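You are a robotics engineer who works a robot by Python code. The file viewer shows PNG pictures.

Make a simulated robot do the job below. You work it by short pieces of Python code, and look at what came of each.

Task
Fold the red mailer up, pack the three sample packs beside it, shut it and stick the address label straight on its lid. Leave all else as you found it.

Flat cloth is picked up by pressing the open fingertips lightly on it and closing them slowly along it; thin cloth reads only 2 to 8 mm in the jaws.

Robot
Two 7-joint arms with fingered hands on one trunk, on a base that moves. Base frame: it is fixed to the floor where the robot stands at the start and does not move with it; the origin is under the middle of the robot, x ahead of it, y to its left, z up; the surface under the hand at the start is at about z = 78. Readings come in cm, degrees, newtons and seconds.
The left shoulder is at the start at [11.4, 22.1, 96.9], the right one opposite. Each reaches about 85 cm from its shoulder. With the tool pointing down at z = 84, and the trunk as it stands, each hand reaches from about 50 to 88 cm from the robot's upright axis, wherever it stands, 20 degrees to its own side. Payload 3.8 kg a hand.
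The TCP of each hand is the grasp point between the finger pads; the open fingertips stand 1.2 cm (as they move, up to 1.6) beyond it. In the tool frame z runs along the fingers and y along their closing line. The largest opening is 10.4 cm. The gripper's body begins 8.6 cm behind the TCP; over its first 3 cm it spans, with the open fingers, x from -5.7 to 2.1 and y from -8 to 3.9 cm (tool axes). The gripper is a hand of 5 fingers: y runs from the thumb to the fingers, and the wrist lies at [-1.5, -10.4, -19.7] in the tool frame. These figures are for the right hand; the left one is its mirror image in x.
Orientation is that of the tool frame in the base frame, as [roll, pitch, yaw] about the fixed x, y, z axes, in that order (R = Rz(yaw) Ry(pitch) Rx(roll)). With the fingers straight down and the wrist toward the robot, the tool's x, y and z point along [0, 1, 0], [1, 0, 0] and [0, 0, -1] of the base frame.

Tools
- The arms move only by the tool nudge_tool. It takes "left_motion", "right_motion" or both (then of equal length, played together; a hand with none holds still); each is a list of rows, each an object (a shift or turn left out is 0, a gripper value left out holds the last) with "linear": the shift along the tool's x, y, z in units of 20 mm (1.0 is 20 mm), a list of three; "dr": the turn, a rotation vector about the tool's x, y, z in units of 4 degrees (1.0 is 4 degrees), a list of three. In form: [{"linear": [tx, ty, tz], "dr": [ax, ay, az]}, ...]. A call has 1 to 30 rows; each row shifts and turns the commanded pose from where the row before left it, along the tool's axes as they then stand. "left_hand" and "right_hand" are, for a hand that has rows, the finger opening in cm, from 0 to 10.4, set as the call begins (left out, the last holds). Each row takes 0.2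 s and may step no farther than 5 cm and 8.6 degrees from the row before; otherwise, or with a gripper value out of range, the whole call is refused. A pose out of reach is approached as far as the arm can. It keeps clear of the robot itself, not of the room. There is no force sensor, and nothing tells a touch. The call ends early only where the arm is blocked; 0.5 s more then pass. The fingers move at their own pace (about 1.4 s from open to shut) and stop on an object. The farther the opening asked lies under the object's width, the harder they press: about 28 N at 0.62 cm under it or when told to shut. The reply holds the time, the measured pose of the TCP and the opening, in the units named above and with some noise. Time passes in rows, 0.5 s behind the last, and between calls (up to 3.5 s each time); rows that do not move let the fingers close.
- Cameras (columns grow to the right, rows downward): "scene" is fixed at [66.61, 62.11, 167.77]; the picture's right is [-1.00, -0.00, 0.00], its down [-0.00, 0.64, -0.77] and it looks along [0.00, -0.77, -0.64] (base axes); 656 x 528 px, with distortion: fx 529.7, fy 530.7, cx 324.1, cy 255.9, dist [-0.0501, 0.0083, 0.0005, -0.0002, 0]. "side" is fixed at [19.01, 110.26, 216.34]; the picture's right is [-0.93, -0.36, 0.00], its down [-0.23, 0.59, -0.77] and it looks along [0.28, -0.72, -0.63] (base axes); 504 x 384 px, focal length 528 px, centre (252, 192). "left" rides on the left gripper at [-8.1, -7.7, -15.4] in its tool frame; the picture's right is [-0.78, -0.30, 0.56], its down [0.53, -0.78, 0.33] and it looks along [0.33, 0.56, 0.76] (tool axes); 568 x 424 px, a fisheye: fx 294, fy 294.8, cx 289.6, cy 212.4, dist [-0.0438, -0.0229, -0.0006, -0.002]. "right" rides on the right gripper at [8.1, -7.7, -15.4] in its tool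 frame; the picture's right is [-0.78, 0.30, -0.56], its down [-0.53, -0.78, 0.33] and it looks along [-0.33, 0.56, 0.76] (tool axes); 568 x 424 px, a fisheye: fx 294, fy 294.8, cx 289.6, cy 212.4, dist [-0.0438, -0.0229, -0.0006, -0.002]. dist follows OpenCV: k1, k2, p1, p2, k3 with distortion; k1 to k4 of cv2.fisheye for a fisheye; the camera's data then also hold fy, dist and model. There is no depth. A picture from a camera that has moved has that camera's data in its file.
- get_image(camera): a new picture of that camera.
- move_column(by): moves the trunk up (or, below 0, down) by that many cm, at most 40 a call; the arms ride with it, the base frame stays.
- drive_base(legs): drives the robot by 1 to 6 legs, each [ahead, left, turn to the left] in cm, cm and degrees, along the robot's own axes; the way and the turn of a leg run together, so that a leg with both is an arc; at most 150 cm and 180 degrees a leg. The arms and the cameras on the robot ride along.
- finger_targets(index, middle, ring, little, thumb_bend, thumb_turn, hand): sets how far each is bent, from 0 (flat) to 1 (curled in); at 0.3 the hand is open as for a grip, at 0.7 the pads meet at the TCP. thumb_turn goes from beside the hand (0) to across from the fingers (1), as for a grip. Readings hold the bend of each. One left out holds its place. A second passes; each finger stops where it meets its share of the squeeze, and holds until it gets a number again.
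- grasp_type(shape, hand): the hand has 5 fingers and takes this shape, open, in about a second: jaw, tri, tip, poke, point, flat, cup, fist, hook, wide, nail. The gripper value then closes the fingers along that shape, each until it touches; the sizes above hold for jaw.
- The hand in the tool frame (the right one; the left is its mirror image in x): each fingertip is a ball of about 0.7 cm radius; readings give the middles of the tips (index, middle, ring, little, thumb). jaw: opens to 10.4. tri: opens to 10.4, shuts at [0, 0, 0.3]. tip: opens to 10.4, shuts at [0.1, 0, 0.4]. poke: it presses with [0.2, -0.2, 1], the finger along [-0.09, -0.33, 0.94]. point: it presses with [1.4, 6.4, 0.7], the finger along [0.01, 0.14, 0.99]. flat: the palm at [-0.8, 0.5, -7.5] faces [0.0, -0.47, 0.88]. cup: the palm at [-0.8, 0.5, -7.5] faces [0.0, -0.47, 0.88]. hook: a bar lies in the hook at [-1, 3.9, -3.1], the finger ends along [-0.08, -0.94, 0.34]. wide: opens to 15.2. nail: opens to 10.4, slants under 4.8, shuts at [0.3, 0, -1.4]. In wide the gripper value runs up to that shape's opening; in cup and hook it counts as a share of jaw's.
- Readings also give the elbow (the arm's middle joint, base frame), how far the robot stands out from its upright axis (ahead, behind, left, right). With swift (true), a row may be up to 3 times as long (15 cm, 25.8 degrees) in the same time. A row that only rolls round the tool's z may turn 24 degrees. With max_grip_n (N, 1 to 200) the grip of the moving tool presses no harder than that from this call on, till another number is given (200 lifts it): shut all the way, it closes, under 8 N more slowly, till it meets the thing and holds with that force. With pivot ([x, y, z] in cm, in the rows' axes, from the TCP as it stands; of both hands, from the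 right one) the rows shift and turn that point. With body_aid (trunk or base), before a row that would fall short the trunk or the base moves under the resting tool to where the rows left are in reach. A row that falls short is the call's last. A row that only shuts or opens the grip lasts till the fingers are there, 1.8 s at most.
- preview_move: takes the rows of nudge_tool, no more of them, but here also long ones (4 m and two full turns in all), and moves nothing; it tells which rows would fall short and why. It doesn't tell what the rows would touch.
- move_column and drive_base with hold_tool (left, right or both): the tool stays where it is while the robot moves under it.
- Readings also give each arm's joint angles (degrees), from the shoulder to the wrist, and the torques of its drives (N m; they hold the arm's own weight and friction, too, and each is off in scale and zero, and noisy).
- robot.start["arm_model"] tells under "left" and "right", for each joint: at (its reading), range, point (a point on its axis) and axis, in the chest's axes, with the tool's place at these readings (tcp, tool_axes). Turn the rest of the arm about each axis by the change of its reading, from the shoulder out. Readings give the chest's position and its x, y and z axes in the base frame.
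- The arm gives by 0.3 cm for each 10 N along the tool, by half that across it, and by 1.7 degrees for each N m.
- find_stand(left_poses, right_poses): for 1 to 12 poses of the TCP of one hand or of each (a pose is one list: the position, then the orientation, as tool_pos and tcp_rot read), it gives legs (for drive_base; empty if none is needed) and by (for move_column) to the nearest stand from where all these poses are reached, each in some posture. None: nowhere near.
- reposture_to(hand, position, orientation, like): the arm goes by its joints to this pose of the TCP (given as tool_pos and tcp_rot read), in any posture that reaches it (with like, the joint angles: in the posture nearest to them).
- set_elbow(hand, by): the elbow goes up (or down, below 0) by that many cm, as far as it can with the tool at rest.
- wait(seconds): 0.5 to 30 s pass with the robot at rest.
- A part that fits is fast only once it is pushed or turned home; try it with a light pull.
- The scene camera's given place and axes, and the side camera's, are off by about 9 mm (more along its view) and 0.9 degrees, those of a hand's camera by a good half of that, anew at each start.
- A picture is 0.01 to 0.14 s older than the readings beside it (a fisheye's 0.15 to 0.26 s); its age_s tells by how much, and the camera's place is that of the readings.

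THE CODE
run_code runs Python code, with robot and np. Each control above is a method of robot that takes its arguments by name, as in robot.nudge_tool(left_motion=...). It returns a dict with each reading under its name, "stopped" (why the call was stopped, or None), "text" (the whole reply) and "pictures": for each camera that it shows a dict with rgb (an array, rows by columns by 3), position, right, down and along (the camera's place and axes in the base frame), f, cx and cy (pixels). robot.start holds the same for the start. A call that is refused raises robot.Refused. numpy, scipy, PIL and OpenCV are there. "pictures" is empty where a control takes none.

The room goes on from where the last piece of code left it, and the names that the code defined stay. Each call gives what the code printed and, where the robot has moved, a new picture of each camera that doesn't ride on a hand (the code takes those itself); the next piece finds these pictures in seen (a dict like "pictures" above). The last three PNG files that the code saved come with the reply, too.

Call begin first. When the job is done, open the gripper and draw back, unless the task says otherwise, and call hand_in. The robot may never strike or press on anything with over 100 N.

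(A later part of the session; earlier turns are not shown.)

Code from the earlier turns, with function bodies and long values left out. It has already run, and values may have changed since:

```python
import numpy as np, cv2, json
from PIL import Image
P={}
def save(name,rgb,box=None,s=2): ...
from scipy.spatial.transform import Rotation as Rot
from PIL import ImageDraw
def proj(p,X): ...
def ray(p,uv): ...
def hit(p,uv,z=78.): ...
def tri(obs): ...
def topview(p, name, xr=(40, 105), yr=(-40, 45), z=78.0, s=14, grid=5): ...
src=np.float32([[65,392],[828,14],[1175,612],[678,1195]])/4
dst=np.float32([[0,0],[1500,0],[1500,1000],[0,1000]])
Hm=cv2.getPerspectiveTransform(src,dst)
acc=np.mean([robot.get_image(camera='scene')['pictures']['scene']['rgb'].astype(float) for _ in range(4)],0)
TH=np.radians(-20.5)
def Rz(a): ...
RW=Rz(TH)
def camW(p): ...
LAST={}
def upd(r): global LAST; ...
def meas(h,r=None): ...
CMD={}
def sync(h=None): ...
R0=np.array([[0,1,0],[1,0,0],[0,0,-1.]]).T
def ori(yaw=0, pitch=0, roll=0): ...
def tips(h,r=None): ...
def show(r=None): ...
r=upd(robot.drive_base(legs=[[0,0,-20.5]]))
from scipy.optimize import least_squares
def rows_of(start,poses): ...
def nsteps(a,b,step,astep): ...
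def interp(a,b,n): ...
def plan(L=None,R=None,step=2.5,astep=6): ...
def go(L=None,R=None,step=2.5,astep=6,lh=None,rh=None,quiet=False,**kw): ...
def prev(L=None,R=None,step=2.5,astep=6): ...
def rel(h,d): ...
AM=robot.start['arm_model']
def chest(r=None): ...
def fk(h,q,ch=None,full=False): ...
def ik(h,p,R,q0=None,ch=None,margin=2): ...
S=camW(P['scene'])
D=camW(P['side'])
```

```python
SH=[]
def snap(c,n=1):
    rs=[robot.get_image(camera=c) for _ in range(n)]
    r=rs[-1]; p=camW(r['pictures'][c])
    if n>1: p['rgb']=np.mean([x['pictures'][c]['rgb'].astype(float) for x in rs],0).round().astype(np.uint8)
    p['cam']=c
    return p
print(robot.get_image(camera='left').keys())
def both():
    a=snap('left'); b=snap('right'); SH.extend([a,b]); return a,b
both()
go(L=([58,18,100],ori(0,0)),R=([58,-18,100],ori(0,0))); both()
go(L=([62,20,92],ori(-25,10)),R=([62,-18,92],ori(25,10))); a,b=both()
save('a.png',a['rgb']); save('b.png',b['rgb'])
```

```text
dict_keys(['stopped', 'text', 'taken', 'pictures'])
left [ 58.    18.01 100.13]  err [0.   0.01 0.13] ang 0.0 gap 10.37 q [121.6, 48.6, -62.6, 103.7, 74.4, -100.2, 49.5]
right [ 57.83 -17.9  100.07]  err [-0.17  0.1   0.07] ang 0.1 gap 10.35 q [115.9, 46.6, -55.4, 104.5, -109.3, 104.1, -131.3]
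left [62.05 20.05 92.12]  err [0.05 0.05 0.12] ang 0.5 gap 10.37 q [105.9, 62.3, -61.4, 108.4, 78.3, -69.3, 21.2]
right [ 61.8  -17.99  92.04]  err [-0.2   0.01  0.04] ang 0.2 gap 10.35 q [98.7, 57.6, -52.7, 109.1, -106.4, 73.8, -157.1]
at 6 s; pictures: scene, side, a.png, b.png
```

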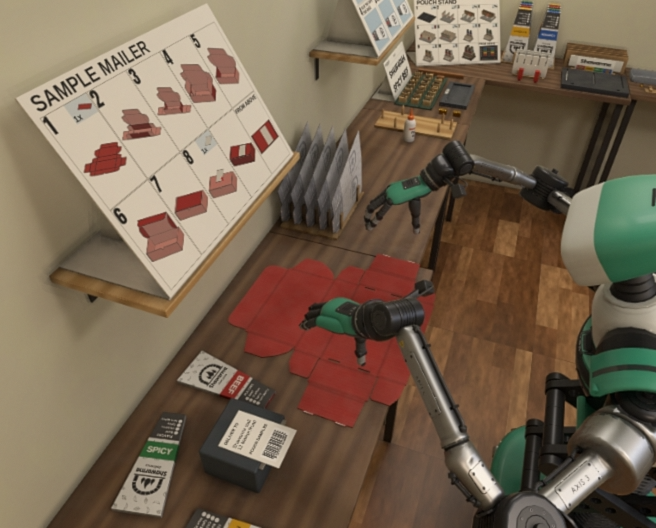

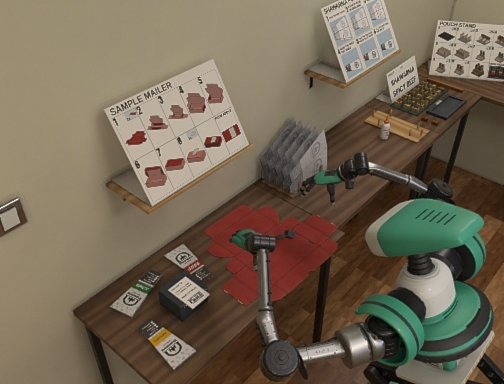

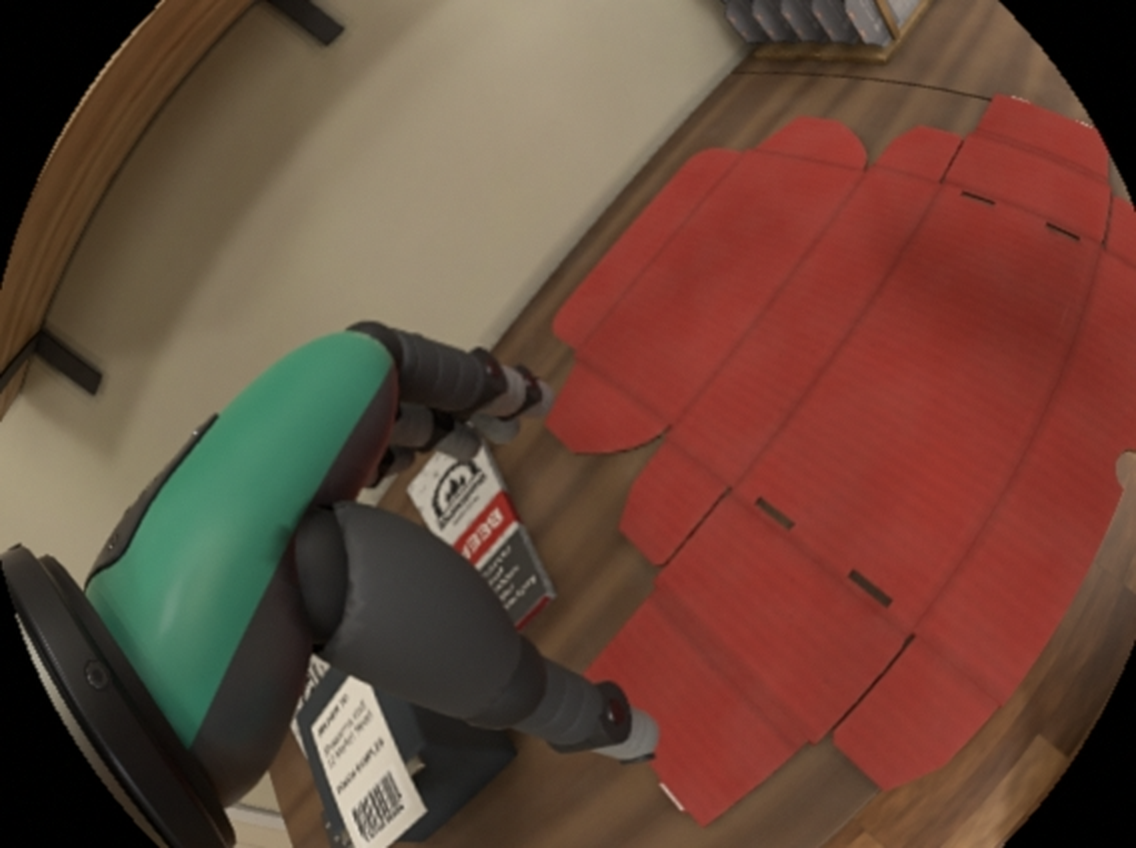

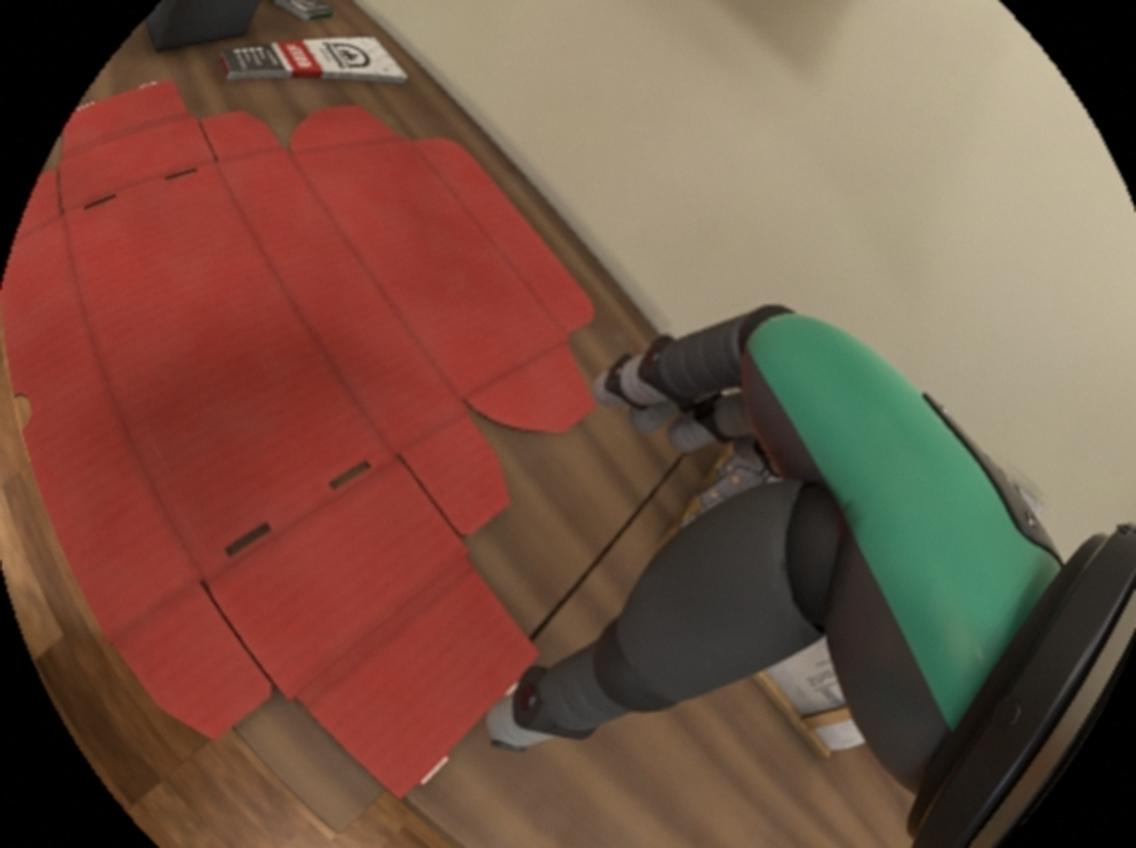

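```python
go(L=([62,24,90],ori(-55,10)),R=([62,-22,90],ori(55,10))); both()
go(L=([66,16,96],ori(-30,-10)),R=([66,-16,96],ori(30,-10))); both()
go(L=([60,16,92],ori(-10,30)),R=([60,-14,92],ori(10,30))); both()
go(L=([56,22,88],ori(-30,30)),R=([56,-20,88],ori(30,30))); a,b=both()
save('a.png',a['rgb']); save('b.png',b['rgb'])
```

```text
left [61.81 22.43 90.76]  err [-0.19 -1.57  0.76] ang 11.7 gap 10.37 q [100.8, 64.5, -58.1, 100.1, 96.6, -66.2, -9.3]
right [ 61.94 -19.26  91.35]  err [-0.06  2.74  1.35] ang 19.5 gap 10.35 q [110.6, 63.8, -69.2, 105.4, -90.7, 62.5, -172.6]
left [67.44 15.47 96.84]  err [ 1.44 -0.53  0.84] ang 12.0 gap 10.37 q [121.4, 31.3, -68.1, 69.3, 79.1, -93.0, 18.6]
right [ 67.52 -14.99  97.49]  err [1.52 1.01 1.49] ang 19.9 gap 10.35 q [126.5, 31.4, -75.7, 69.5, -98.4, 91.2, -152.5]
left [61.68 14.13 92.88]  err [ 1.68 -1.87  0.88] ang 12.0 gap 10.37 q [111.1, 55.7, -73.9, 127.5, 35.1, -81.1, 72.5]
right [ 62.68 -11.13  93.62]  err [2.68 2.87 1.62] ang 19.8 gap 10.35 q [124.7, 45.1, -87.5, 121.6, -143.3, 89.1, -95.8]
left [56.41 19.22 88.82]  err [ 0.41 -2.78  0.82] ang 11.7 gap 10.37 q [106.1, 84.5, -75.1, 137.8, 48.3, -45.6, 53.6]
right [ 56.84 -15.55  89.17]  err [0.84 4.45 1.17] ang 19.8 gap 10.35 q [119.3, 73.2, -88.0, 139.3, -142.8, 61.2, -108.8]
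at 12 s; pictures: scene, side, a.png, b.png
```

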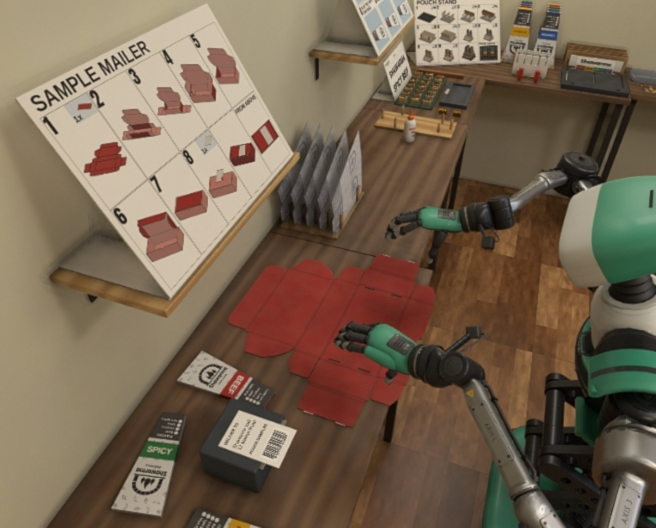

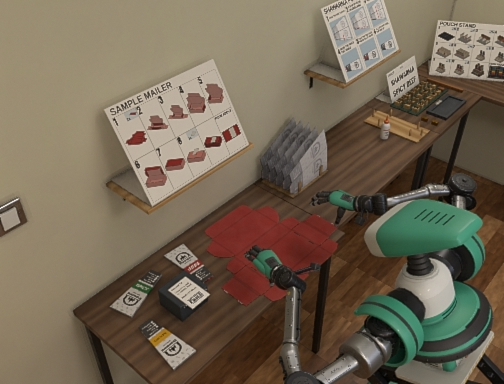

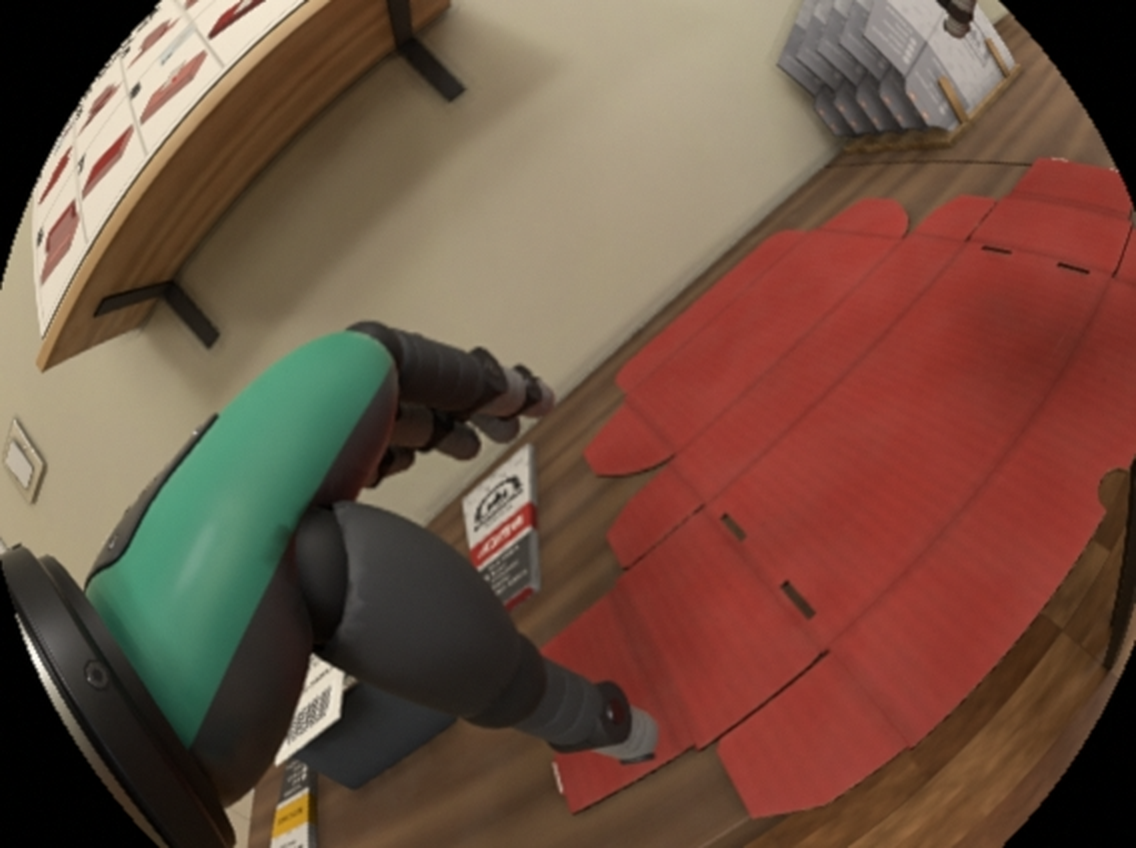

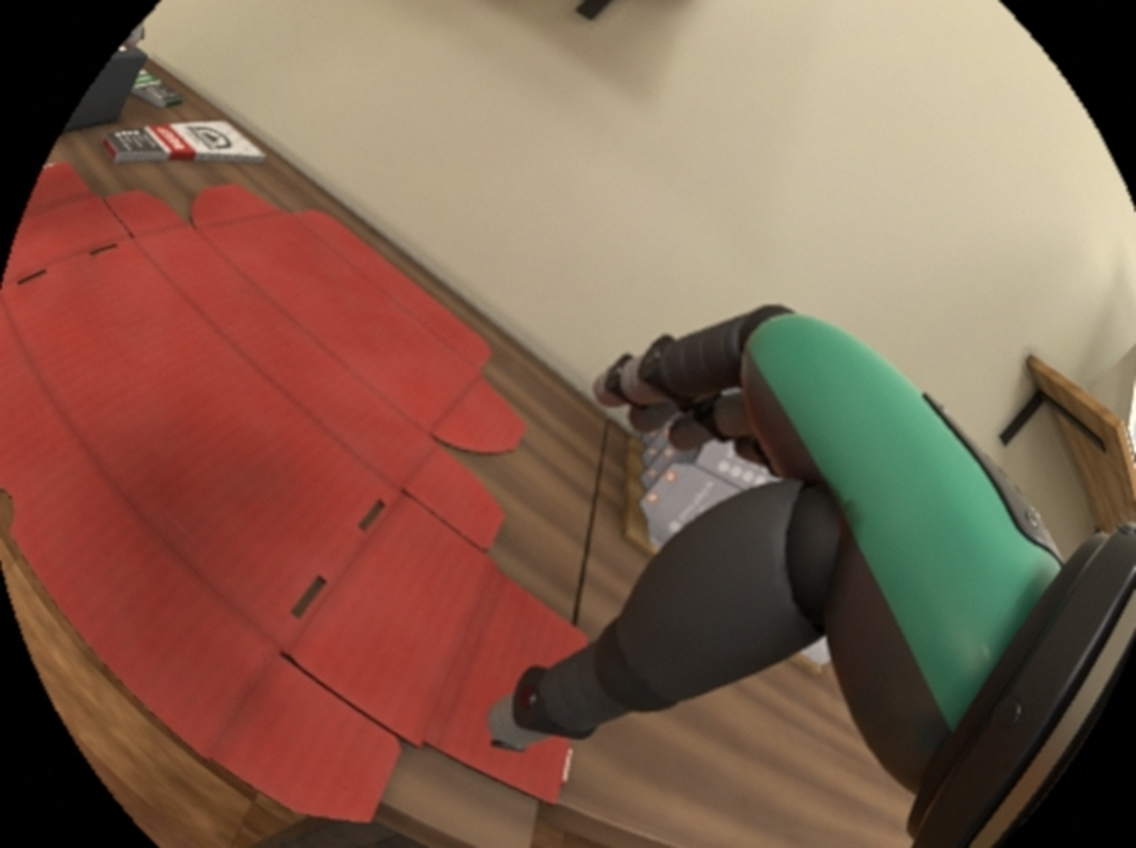

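```python
class Short(Exception): pass
def extra(r):
    keys=[k for k in r.keys() if k not in('text','stopped','pictures')]
    return [l for l in r['text'].split('\n') if l.strip() and not any(l.startswith(k+':') for k in keys)]
def go(L=None,R=None,step=2.5,astep=6,lh=None,rh=None,quiet=False,tol=1.0,**kw):
    path=plan(L,R,step,astep); n=len(next(iter(path.values())))
    for i in range(0,n,30):
        a=dict(kw)
        for h in path: a[h+'_motion']=rows_of(CMD[h],path[h][i:i+30])
        if lh is not None and i==0: a['left_hand']=lh
        if rh is not None and i==0: a['right_hand']=rh
        r=upd(robot.nudge_tool(**a))
        for h in path: CMD[h]=path[h][i:i+30][-1]
        ex=extra(r)
        bad=any(np.linalg.norm(meas(h)[0]-CMD[h][0])>tol or np.degrees(Rot.from_matrix(meas(h)[1]@CMD[h][1].T).magnitude())>4*tol for h in path)
        if ex: print(ex)
        if r['stopped'] or bad or any('short' in e for e in ex):
            show()
            for h in path: sync(h)
            raise Short(str(r['stopped'])+str(ex))
    if not quiet: show()
def repost(h,p,R,like=None):
    a=dict(hand=h,position=[float(v) for v in RW@np.asarray(p,float)],orientation=[float(v) for v in Rot.from_matrix(RW@R).as_euler('xyz',degrees=True)])
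    if like is not None: a['like']=[float(v) for v in like]
    r=upd(robot.reposture_to(**a)); print(extra(r)); CMD[h]=(np.asarray(p,float),R); show()
sync()
go(L=([54,24,100],ori(-10,10)),R=([50,-26,106],ori(10,10)))
q=np.array(LAST['right_joint angles']); q2=q.copy(); q2[4]+=180; q2[5]*=-1; q2[6]+=180
print(q2,fk('right',q2)[0])
repost('right',[50,-26,106],ori(10,10),q2)
```

```text
left [ 54.02  24.05 100.05]  err [0.02 0.05 0.05] ang 0.4 gap 10.37 q [121.3, 72.0, -62.8, 119.9, 81.8, -83.5, 38.5]
right [ 50.12 -25.89 106.35]  err [0.12 0.11 0.35] ang 0.3 gap 10.35 q [136.4, 73.5, -66.7, 116.6, -88.5, 89.9, -144.9]
[136.4  73.5 -66.7 116.6  91.5 -89.9  35.1] [ 50.03 -25.96 106.48]
[]
left [ 54.    24.05 100.07]  err [-0.    0.05  0.07] ang 0.4 gap 10.37 q [120.2, 71.6, -60.9, 119.8, 81.6, -84.3, 38.4]
right [ 49.91 -25.91 106.12]  err [-0.09  0.09  0.12] ang 0.3 gap 10.36 q [131.7, 73.4, -61.1, 117.0, 90.7, -91.5, 35.2]
at 20 s; pictures: scene, side
```

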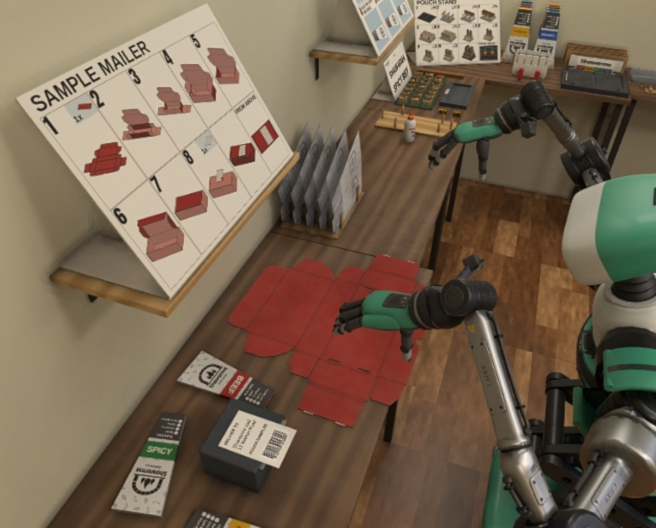

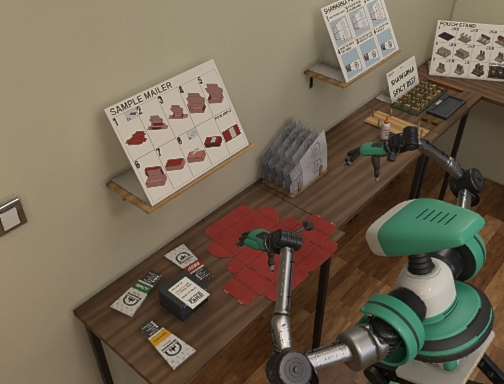

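```python
both()
S=snap('scene',3); D=snap('side',3)
views=SH+[S,D,camW(P['right']),camW(P['left'])]
views[-2]['cam']='right';views[-1]['cam']='left'
CAL={c:np.zeros(6) for c in ['left','right','scene','side']}
def cal(p,d=None):
    d=CAL[p['cam']] if d is None else d
    M=np.stack([p['right'],p['down'],p['along']],1); U,_,Vt=np.linalg.svd(M); M=U@Vt
    q=dict(p); q['position']=p['position']+M@d[:3]; M2=M@Rot.from_rotvec(np.radians(d[3:])).as_matrix()
    q['right'],q['down'],q['along']=M2.T
    return q
def patch(p,c,half,s=10):
    n=int(2*half*s); g=(np.arange(n)+.5)/s-half
    X,Y=np.meshgrid(c[0]-g,c[1]-g,indexing='ij')
    uv=proj(p,np.stack([X,Y,np.full_like(X,c[2])],-1)).astype(np.float32)
    h,w=p['rgb'].shape[:2]
    ok=(uv[...,0]>2)&(uv[...,0]<w-3)&(uv[...,1]>2)&(uv[...,1]<h-3)
    im=cv2.remap(np.asarray(p['rgb']).astype(np.float32),uv[...,0],uv[...,1],cv2.INTER_CUBIC)
    return im,ok
ref=views[3]  # right cam at (58,-18,100)
topview(ref,'a.png',(44,98),(-28,36),s=18)
topview(views[4],'b.png',(44,98),(-28,36),s=18)
topview(views[5],'c.png',(44,98),(-28,36),s=18)
```

```text
at 20 s; pictures: a.png, b.png, c.png
```

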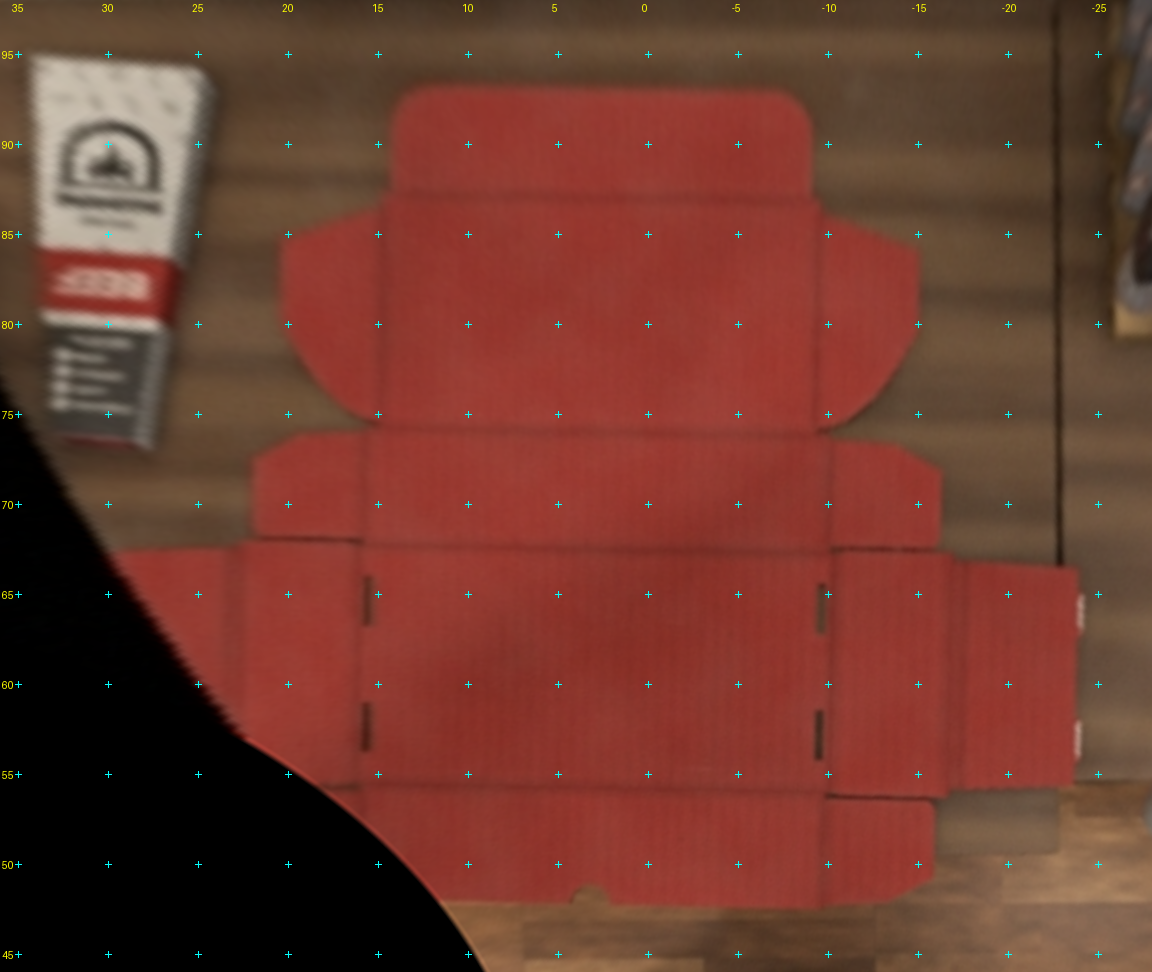

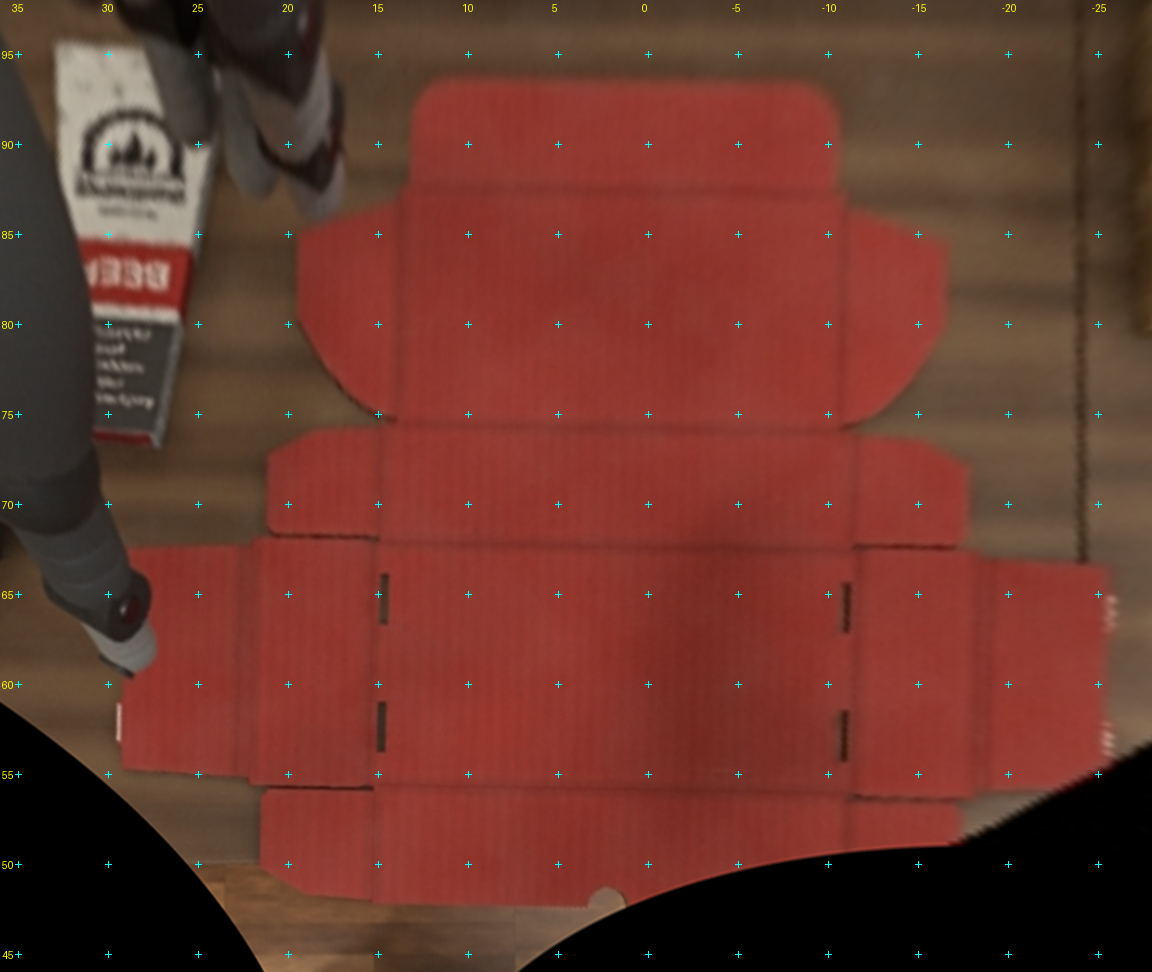

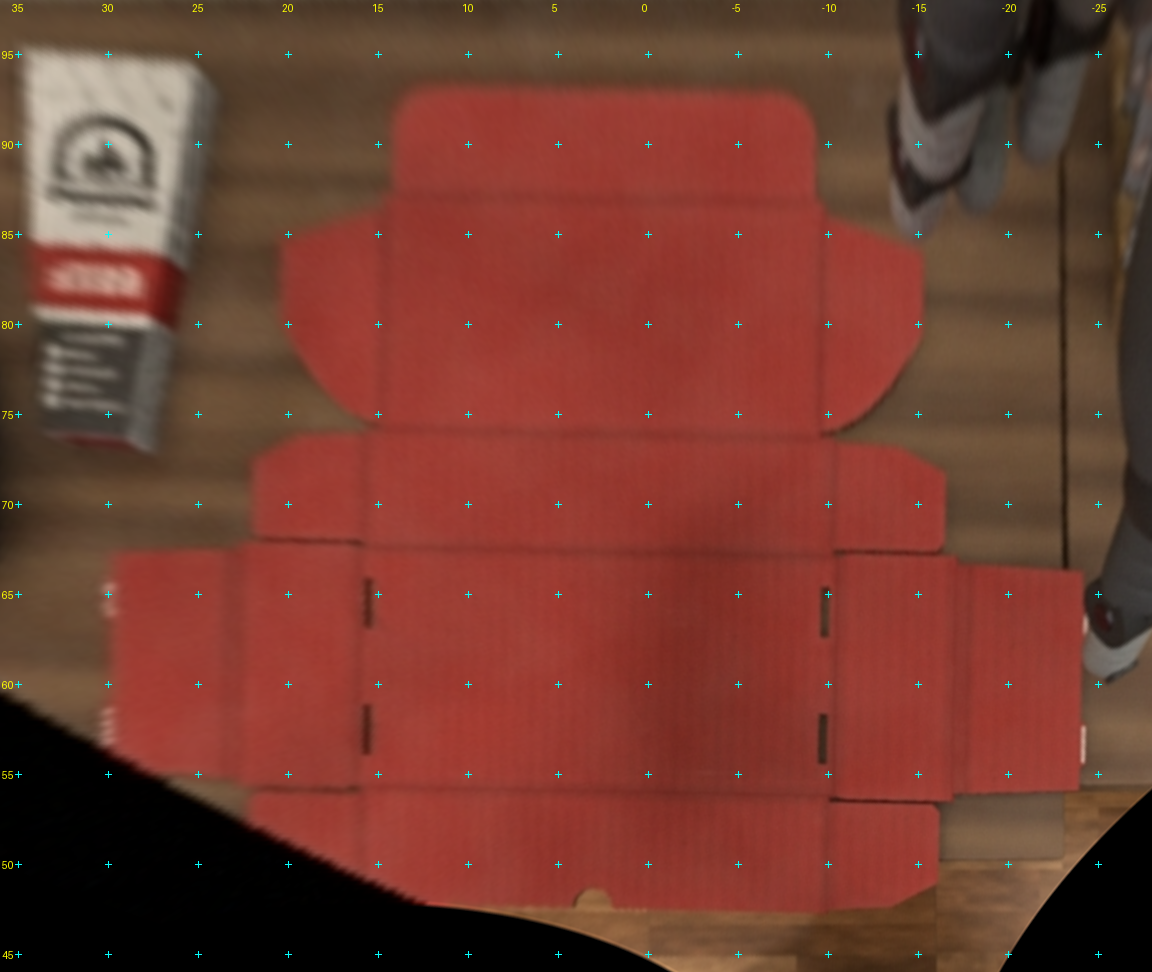

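```python
LM={'slotLB':(64.6,15.6),'slotLF':(57.6,15.6),'slotRB':(64.2,-9.6),'slotRF':(57.2,-9.5),'notch':(48.3,3.2),
'tuckL':(92.6,13.6),'tuckR':(92.3,-8.5),'wingL':(84.7,20.4),'wingR':(84.1,-15.0),'hingeL':(74.4,16.0),'hingeR':(74,-10.5),
'earBL':(72.8,21.3),'earBR':(72.5,-15.6),'sideBL':(68,22.2),'sideBR':(67.3,-16.5),'sideFR':(53.7,-16.2),'earFR':(48.8,-15.3),
'innRB':(66.4,-23.8),'innRF':(54.3,-23.6),'tuckrootL':(87,14.6),'tuckrootR':(86.6,-9.4)}
LM2={'sideFL':(54.4,21.6),'earFL':(49.4,20.6),'innLF':(55.3,29.2)}
def redness(im):
    return (im[...,0]-im[...,1])/(im.sum(-1)+20)*3
def match(refp,c,p,c0,half=2.0,srch=3.5,s=10):
    T,ok=patch(refp,c,half,s)
    I,ok2=patch(p,c0,half+srch,s)
    T=cv2.GaussianBlur(redness(T),(0,0),1.5); I=cv2.GaussianBlur(redness(I),(0,0),1.5)
    m=cv2.matchTemplate(I,T,cv2.TM_CCOEFF_NORMED)
    i,j=np.unravel_index(m.argmax(),m.shape)
    n=T.shape[0]
    if not ok2[i:i+n,j:j+n].all() or i in(0,m.shape[0]-1) or j in (0,m.shape[1]-1): return None
    di=.5*(m[i-1,j]-m[i+1,j])/(m[i-1,j]-2*m[i,j]+m[i+1,j]); dj=.5*(m[i,j-1]-m[i,j+1])/(m[i,j-1]-2*m[i,j]+m[i,j+1])
    X=np.array([c0[0]+srch-(i+di)/s,c0[1]+srch-(j+dj)/s,c0[2]])
    return proj(p,X),m[i,j]
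names=list(LM)+list(LM2)
refs={**{k:(3,np.array([*v,78.])) for k,v in LM.items()},**{k:(4,np.array([*v,78.])) for k,v in LM2.items()}}
XP={k:refs[k][1].copy() for k in names}
def gather(srch,thr):
    obs=[]
    for k in names:
        ri,c=refs[k]; uvr=proj(views[ri],c); rp=cal(views[ri]); c=hit(rp,uvr,XP[k][2])
        for vi,p in enumerate(views):
            m=match(rp,c,cal(p),XP[k],srch=srch)
            if m and m[1]>thr: obs.append((vi,k,m[0]))
    return obs
cams=['left','right','scene','side']
def ba(obs):
    def f(x):
        d={c:x[6*i:6*i+6] for i,c in enumerate(cams)}; X=x[24:].reshape(-1,3)
        res=[]
        for vi,p in enumerate(views):
            o=[(names.index(k),uv) for v,k,uv in obs if v==vi]
            if o: res.append(((proj(cal(p,d[p['cam']]),X[[a for a,_ in o]])-np.array([b for _,b in o]))/.5).ravel())
        for c in cams: res.append(d[c]/(np.array([.4]*3+[.4]*3) if c in('left','right') else np.array([.6,.6,1,.6,.6,.6])))
        return np.concatenate(res)
    x0=np.r_[np.concatenate([CAL[c] for c in cams]),np.concatenate([XP[k] for k in names])]
    s=least_squares(f,x0,loss='soft_l1',f_scale=1.5)
    for i,c in enumerate(cams): CAL[c]=s.x[6*i:6*i+6]
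    for i,k in enumerate(names): XP[k]=s.x[24+3*i:27+3*i]
    print(len(obs),'med res px',np.median(np.abs(s.fun[:-24]))*.5,np.percentile(np.abs(s.fun[:-24]),90)*.5)
for srch,thr in [(3.3,.88),(1,.88),(.6,.9)]:
    obs=gather(srch,thr); ba(obs)
print(CAL)
for k in names: print(k,XP[k],sum(1 for o in obs if o[1]==k))
```

```text
352 med res px 0.4737298427922525 1.6065542682727825
357 med res px 0.4412367779452353 1.529181032168603
343 med res px 0.4529487210811567 1.3728238652485203
{'left': array([ 0.46,  0.13,  1.34,  0.35, -0.01,  0.15]), 'right': array([-0.14,  0.44,  1.08,  0.27,  0.07,  0.27]), 'scene': array([-0.47,  0.65, -2.6 , -0.32, -0.43,  0.14]), 'side': array([-0.12, -0.11, -1.23,  0.46, -0.11,  0.67])}
slotLB [65.06 14.75 77.73] 17
slotLF [58.35 15.27 77.18] 5
slotRB [ 64.5  -10.04  77.79] 14
slotRF [57.62 -9.9  77.74] 12
notch [48.97  2.64 77.65] 13
tuckL [91.97 12.39 78.2 ] 16
tuckR [91.61 -9.06 78.16] 14
wingL [84.53 19.09 78.11] 18
wingR [ 83.77 -15.4   77.99] 16
hingeL [74.6  14.99 77.92] 20
hingeR [ 74.02 -11.    77.87] 18
earBL [72.97 20.1  78.01] 19
earBR [ 72.47 -15.92  77.95] 17
sideBL [68.36 21.07 77.91] 19
sideBR [ 67.38 -16.79  77.9 ] 16
sideFR [ 54.13 -16.43  77.85] 13
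earFR [ 49.31 -15.52  77.7 ] 10
innRB [ 66.47 -23.84  77.94] 16
innRF [ 54.73 -23.6   77.83] 10
tuckrootL [86.8  13.45 78.07] 19
tuckrootR [86.16 -9.97 78.03] 16
sideFL [55.11 21.32 77.78] 15
earFL [50.31 20.38 77.74] 10
innLF [36971.78 44947.91 28363.92] 0
at 20 s; pictures: none, as the robot has not moved
```

```python
for vi,p in enumerate(views):
    e=[proj(cal(p),XP[k])-uv for v,k,uv in obs if v==vi]
    print(vi,p['cam'],len(e),np.mean(e,0) if e else '',np.std(e,0) if e else '')
def overlay(p,name,pts,box=None,s=2,circ=None,lines=None,col=(0,255,0)):
    im=Image.fromarray(np.asarray(p['rgb']).astype(np.uint8))
    box=box or (0,0,im.width,im.height)
    im=im.crop(box); im=im.resize((int(im.width*s),int(im.height*s)),Image.BICUBIC); D_=ImageDraw.Draw(im)
    tr=lambda uv:((uv[0]+.5-box[0])*s,(uv[1]+.5-box[1])*s)
    for X in pts:
        u,v=tr(proj(p,X)); r=3
        if circ: r=circ*p['f']/np.linalg.norm(X-p['position'])*s
        D_.ellipse([u-r,v-r,u+r,v+r],outline=col)
    for ln in (lines or []):
        ln=np.asarray(ln,float)
        for a,b in zip(ln[:-1],ln[1:]):
            uv=proj(p,a+(b-a)*np.linspace(0,1,12)[:,None])
            if np.abs(uv).max()<2000: D_.line([tr(x) for x in uv],fill=col)
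    if name: im.save(name)
    return im
def hcat(ims,name):
    W_=sum(i.width for i in ims); H_=max(i.height for i in ims); o=Image.new('RGB',(W_,H_)); x=0
    for i in ims: o.paste(i,(x,0)); x+=i.width
    o.save(name)
for h,nm,p in [('left','a.png',SH[-2]),('right','b.png',SH[-1])]:
    box=(200,160,360,400) if h=='left' else (220,160,380,400)
    hcat([overlay(p,None,tips(h),box,4,.7),overlay(cal(p),None,tips(h),box,4,.7)],nm)
```

```text
0 left 22 [1.13 0.05] [0.28 0.29]
1 right 22 [-0.38  1.41] [0.28 0.69]
2 left 19 [-0.07  0.31] [0.28 0.33]
3 right 21 [ 0.66 -0.47] [0.4  0.62]
4 left 19 [-0.63  0.5 ] [0.37 0.19]
5 right 20 [ 0.8  -0.52] [0.38 0.76]
6 left 14 [-1.81 -0.48] [1.16 0.72]
7 right 20 [0.15 0.13] [0.55 0.38]
8 left 18 [ 0.59 -0.26] [0.54 0.5 ]
9 right 21 [-0.69  0.14] [1.38 1.09]
10 left 7 [1.52 0.81] [0.46 0.45]
11 right 9 [-1.78  1.  ] [0.59 0.42]
12 left 14 [ 0.31 -0.77] [0.51 0.41]
13 right 16 [ 0.49 -0.11] [0.63 0.68]
14 left 19 [-0.47  0.08] [0.43 0.3 ]
15 right 22 [-0.02 -0.46] [0.25 0.24]
16 scene 18 [-0.01  0.  ] [0.22 0.24]
17 side 17 [ 0.01 -0.  ] [0.24 0.15]
18 right 14 [-1.08  0.02] [0.46 0.46]
19 left 11 [-0.64 -0.5 ] [0.41 0.14]
at 20 s; pictures: a.png, b.png
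```

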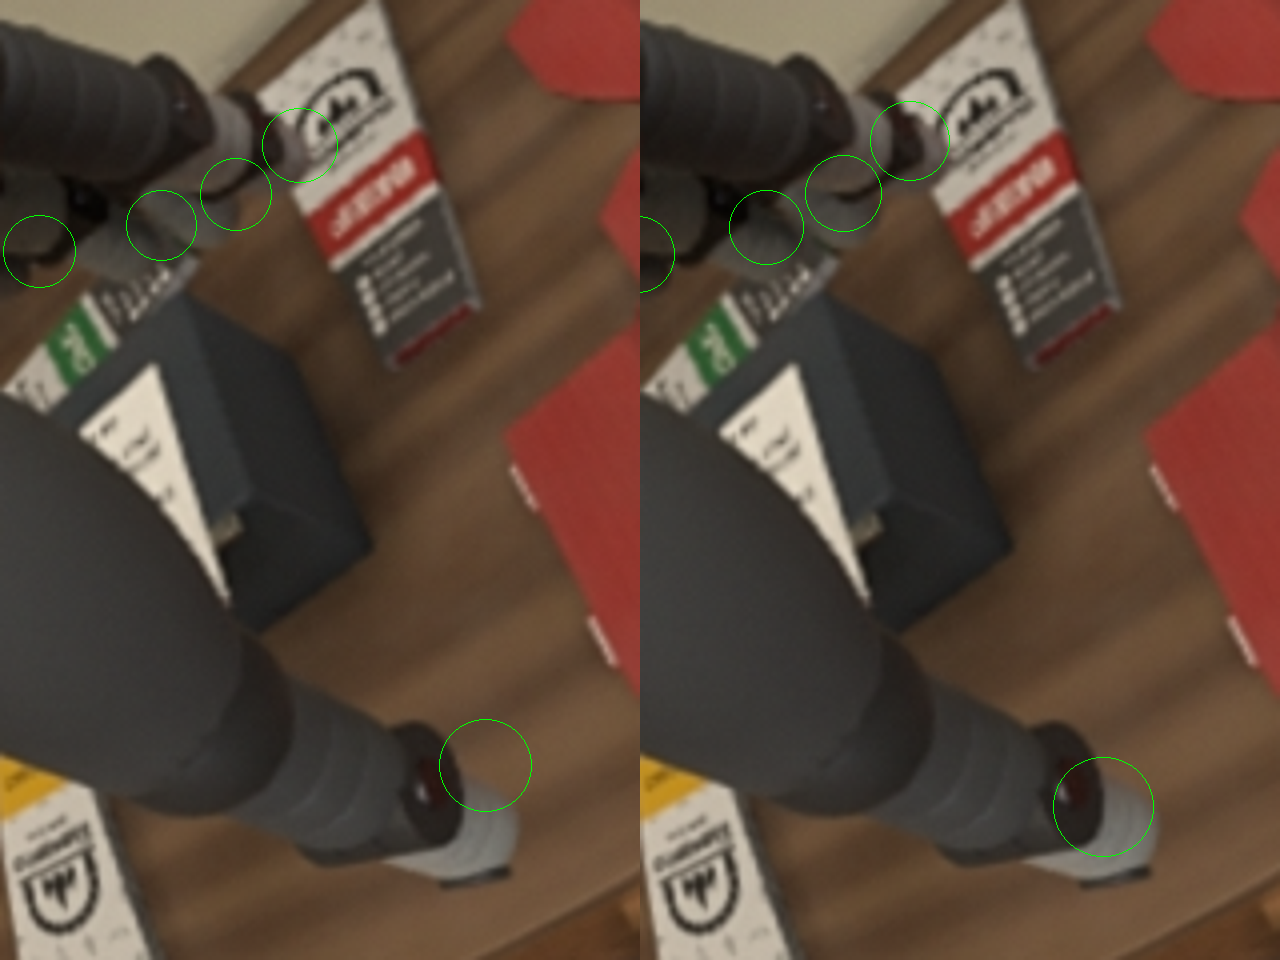

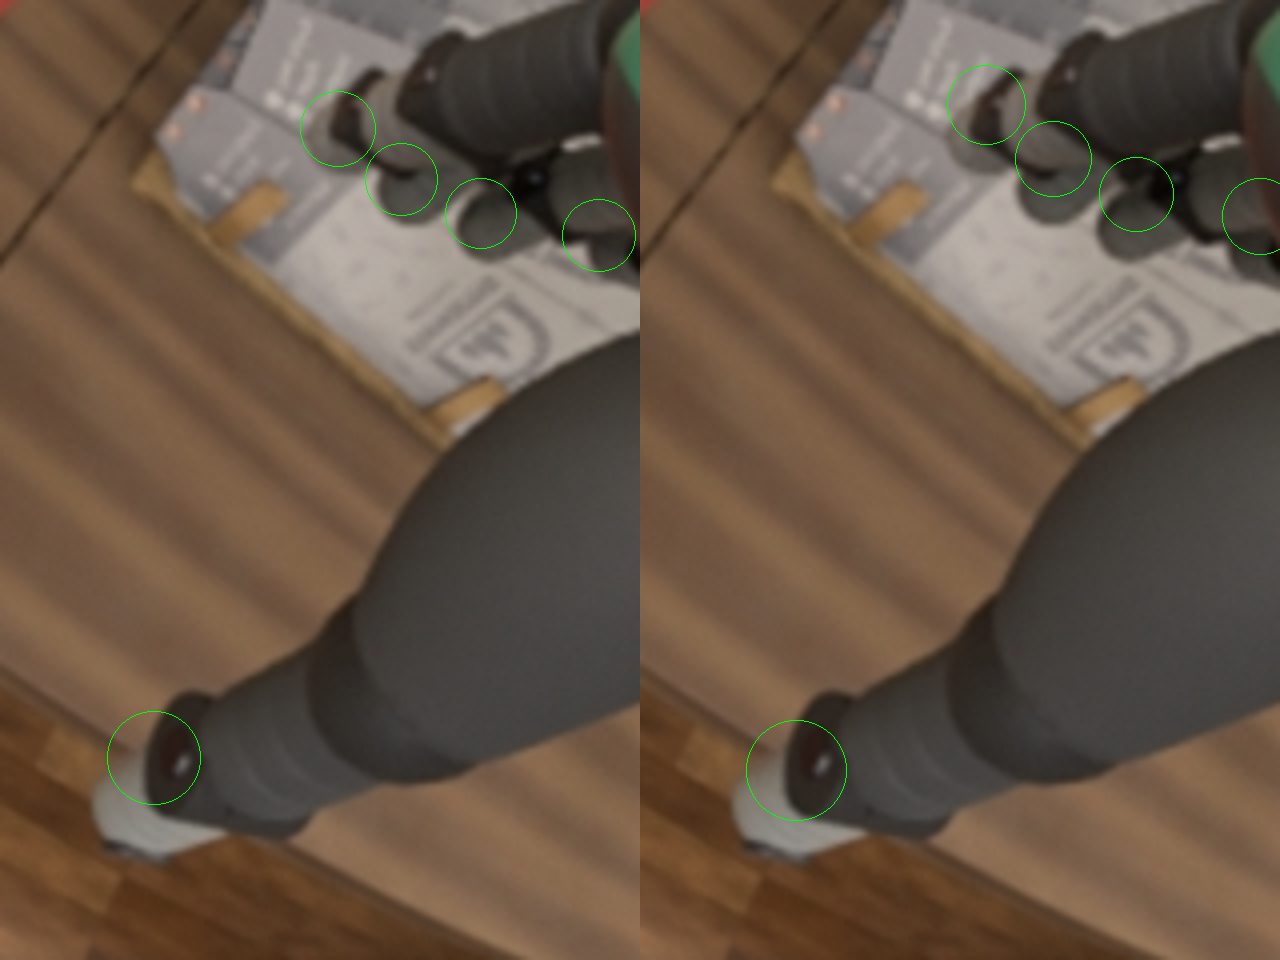

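```python
FT={'left':[(0,(276,148)),(1,(203,213)),(2,(125,248)),(4,(472,830))],'right':[(0,(345,135)),(1,(413,190)),(2,(493,223)),(4,(140,808))]}
FTo=[]
for h,p,o in [('left',SH[-2],(200,160)),('right',SH[-1],(220,160))]:
    for i,uv in FT[h]: FTo.append((p,tips(h)[i],np.array(o)+np.array(uv)/4-.5))
names=[k for k in names if k not in('innLF','slotLF')]
flat=[k for k in names if not k.startswith('inn') and not k.startswith('wing')]
def ba2(obs,wft=2.):
    nv=len(views); nn=len(names)
    def f(x):
        d={c:x[6*i:6*i+6] for i,c in enumerate(cams)}; X=x[24:24+3*nn].reshape(-1,3); dv=x[24+3*nn:-1].reshape(-1,6); z=x[-1]
        res=[]
        for vi,p in enumerate(views):
            o=[(names.index(k),uv) for v,k,uv in obs if v==vi and k in names]
            if o: res.append(((proj(cal(p,d[p['cam']]+dv[vi]),X[[a for a,_ in o]])-np.array([b for _,b in o]))/.4).ravel())
        for p,Xt,uv in FTo: res.append((proj(cal(p,d[p['cam']]),Xt)-uv)/wft)
        res.append((X[[names.index(k) for k in flat],2]-z)/.05)
        res.append((dv/np.array([.06]*3+[.1]*3)).ravel())
        for c in cams: res.append(d[c]/(np.array([.4,.4,1]+[.4]*3) if c in('left','right') else np.array([.6,.6,2,.6,.6,.6])))
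        return np.concatenate(res)
    x0=np.r_[np.concatenate([CAL[c] for c in cams]),np.concatenate([XP[k] for k in names]),np.zeros(6*nv),78]
    s=least_squares(f,x0,loss='soft_l1',f_scale=2,max_nfev=40)
    for i,c in enumerate(cams): CAL[c]=s.x[6*i:6*i+6]
    for i,k in enumerate(names): XP[k]=s.x[24+3*i:27+3*i]
    print('z',s.x[-1],'med',np.median(np.abs(s.fun[:600]))*.4); return s
s_=ba2(obs)
print(CAL); print(s_.x[24+3*len(names):-1].reshape(-1,6))
for p,Xt,uv in FTo: print(proj(cal(p),Xt)-uv)
for k in names: print(k,XP[k])
ZT=s_.x[-1]
topview(cal(views[4]),'a.png',(44,98),(-28,36),z=ZT,s=18);topview(cal(views[5]),'b.png',(44,98),(-28,36),z=ZT,s=18);topview(cal(S),'c.png',(44,98),(-28,36),z=ZT,s=18)
```

```text
z 78.10205905460232 med 0.13501412274296598
{'left': array([ 0.33, -0.28,  1.4 , -0.1 ,  0.15,  0.12]), 'right': array([ 0.09, -0.11,  1.16, -0.12, -0.22, -0.05]), 'scene': array([-0.73,  0.37, -2.11, -0.41, -0.38, -0.28]), 'side': array([-0.23, -0.5 , -0.41,  0.35, -0.12,  0.29])}
[[ 0.05 -0.02 -0.05  0.11  0.1   0.04]
 [ 0.04  0.16 -0.13 -0.12 -0.02  0.09]
 [ 0.02  0.    0.11 -0.11  0.01 -0.05]
 [-0.   -0.09  0.11 -0.07  0.06  0.1 ]
 [-0.07  0.07  0.01 -0.06 -0.09  0.02]
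 [ 0.01 -0.05  0.16 -0.01  0.11  0.07]
 [-0.05 -0.03 -0.11 -0.19 -0.37 -0.54]
 [ 0.05  0.03 -0.09  0.    0.14 -0.08]
 [-0.02  0.08 -0.1   0.12  0.07  0.18]
 [-0.02  0.2   0.01  0.44 -0.15 -0.55]
 [ 0.11  0.06  0.07 -0.14  0.16  0.17]
 [-0.06  0.04 -0.02 -0.13 -0.45 -0.2 ]
 [-0.   -0.03 -0.03  0.11 -0.04  0.03]
 [ 0.06  0.01 -0.13  0.01  0.06  0.05]
 [-0.01 -0.03  0.13 -0.05 -0.03 -0.08]
 [ 0.01 -0.12  0.06  0.1   0.04  0.06]
 [-0.01  0.   -0.   -0.01 -0.01 -0.01]
 [-0.   -0.   -0.    0.01 -0.    0.01]
 [-0.05  0.02  0.01 -0.12 -0.04  0.08]
 [-0.01 -0.05 -0.02  0.15  0.02 -0.05]]
[-0.45  1.84]
[ 1.06 -1.5 ]
[ 1.1  -1.95]
[-0.76 -1.43]
[-0.95 -1.85]
[-1.23 -2.17]
[-0.34 -1.53]
[ 0.88 -2.73]
slotLB [65.06 14.7  78.03]
slotRB [64.61 -9.93 78.05]
slotRF [57.78 -9.82 78.05]
notch [49.13  2.61 78.08]
tuckL [91.95 12.45 78.16]
tuckR [91.64 -8.92 78.17]
wingL [84.44 19.09 78.16]
wingR [ 83.82 -15.22  78.12]
hingeL [74.57 14.98 78.07]
hingeR [ 74.08 -10.87  78.09]
earBL [72.98 20.06 78.13]
earBR [ 72.61 -15.78  78.12]
sideBL [68.36 21.01 78.09]
sideBR [ 67.55 -16.66  78.11]
sideFR [ 54.34 -16.37  78.12]
earFR [ 49.52 -15.46  78.15]
innRB [ 66.68 -23.71  78.15]
innRF [ 54.93 -23.54  78.11]
tuckrootL [86.73 13.48 78.1 ]
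tuckrootR [86.19 -9.81 78.12]
sideFL [55.18 21.2  78.09]
earFL [50.39 20.24 78.12]
at 20 s; pictures: a.png, b.png, c.png
```

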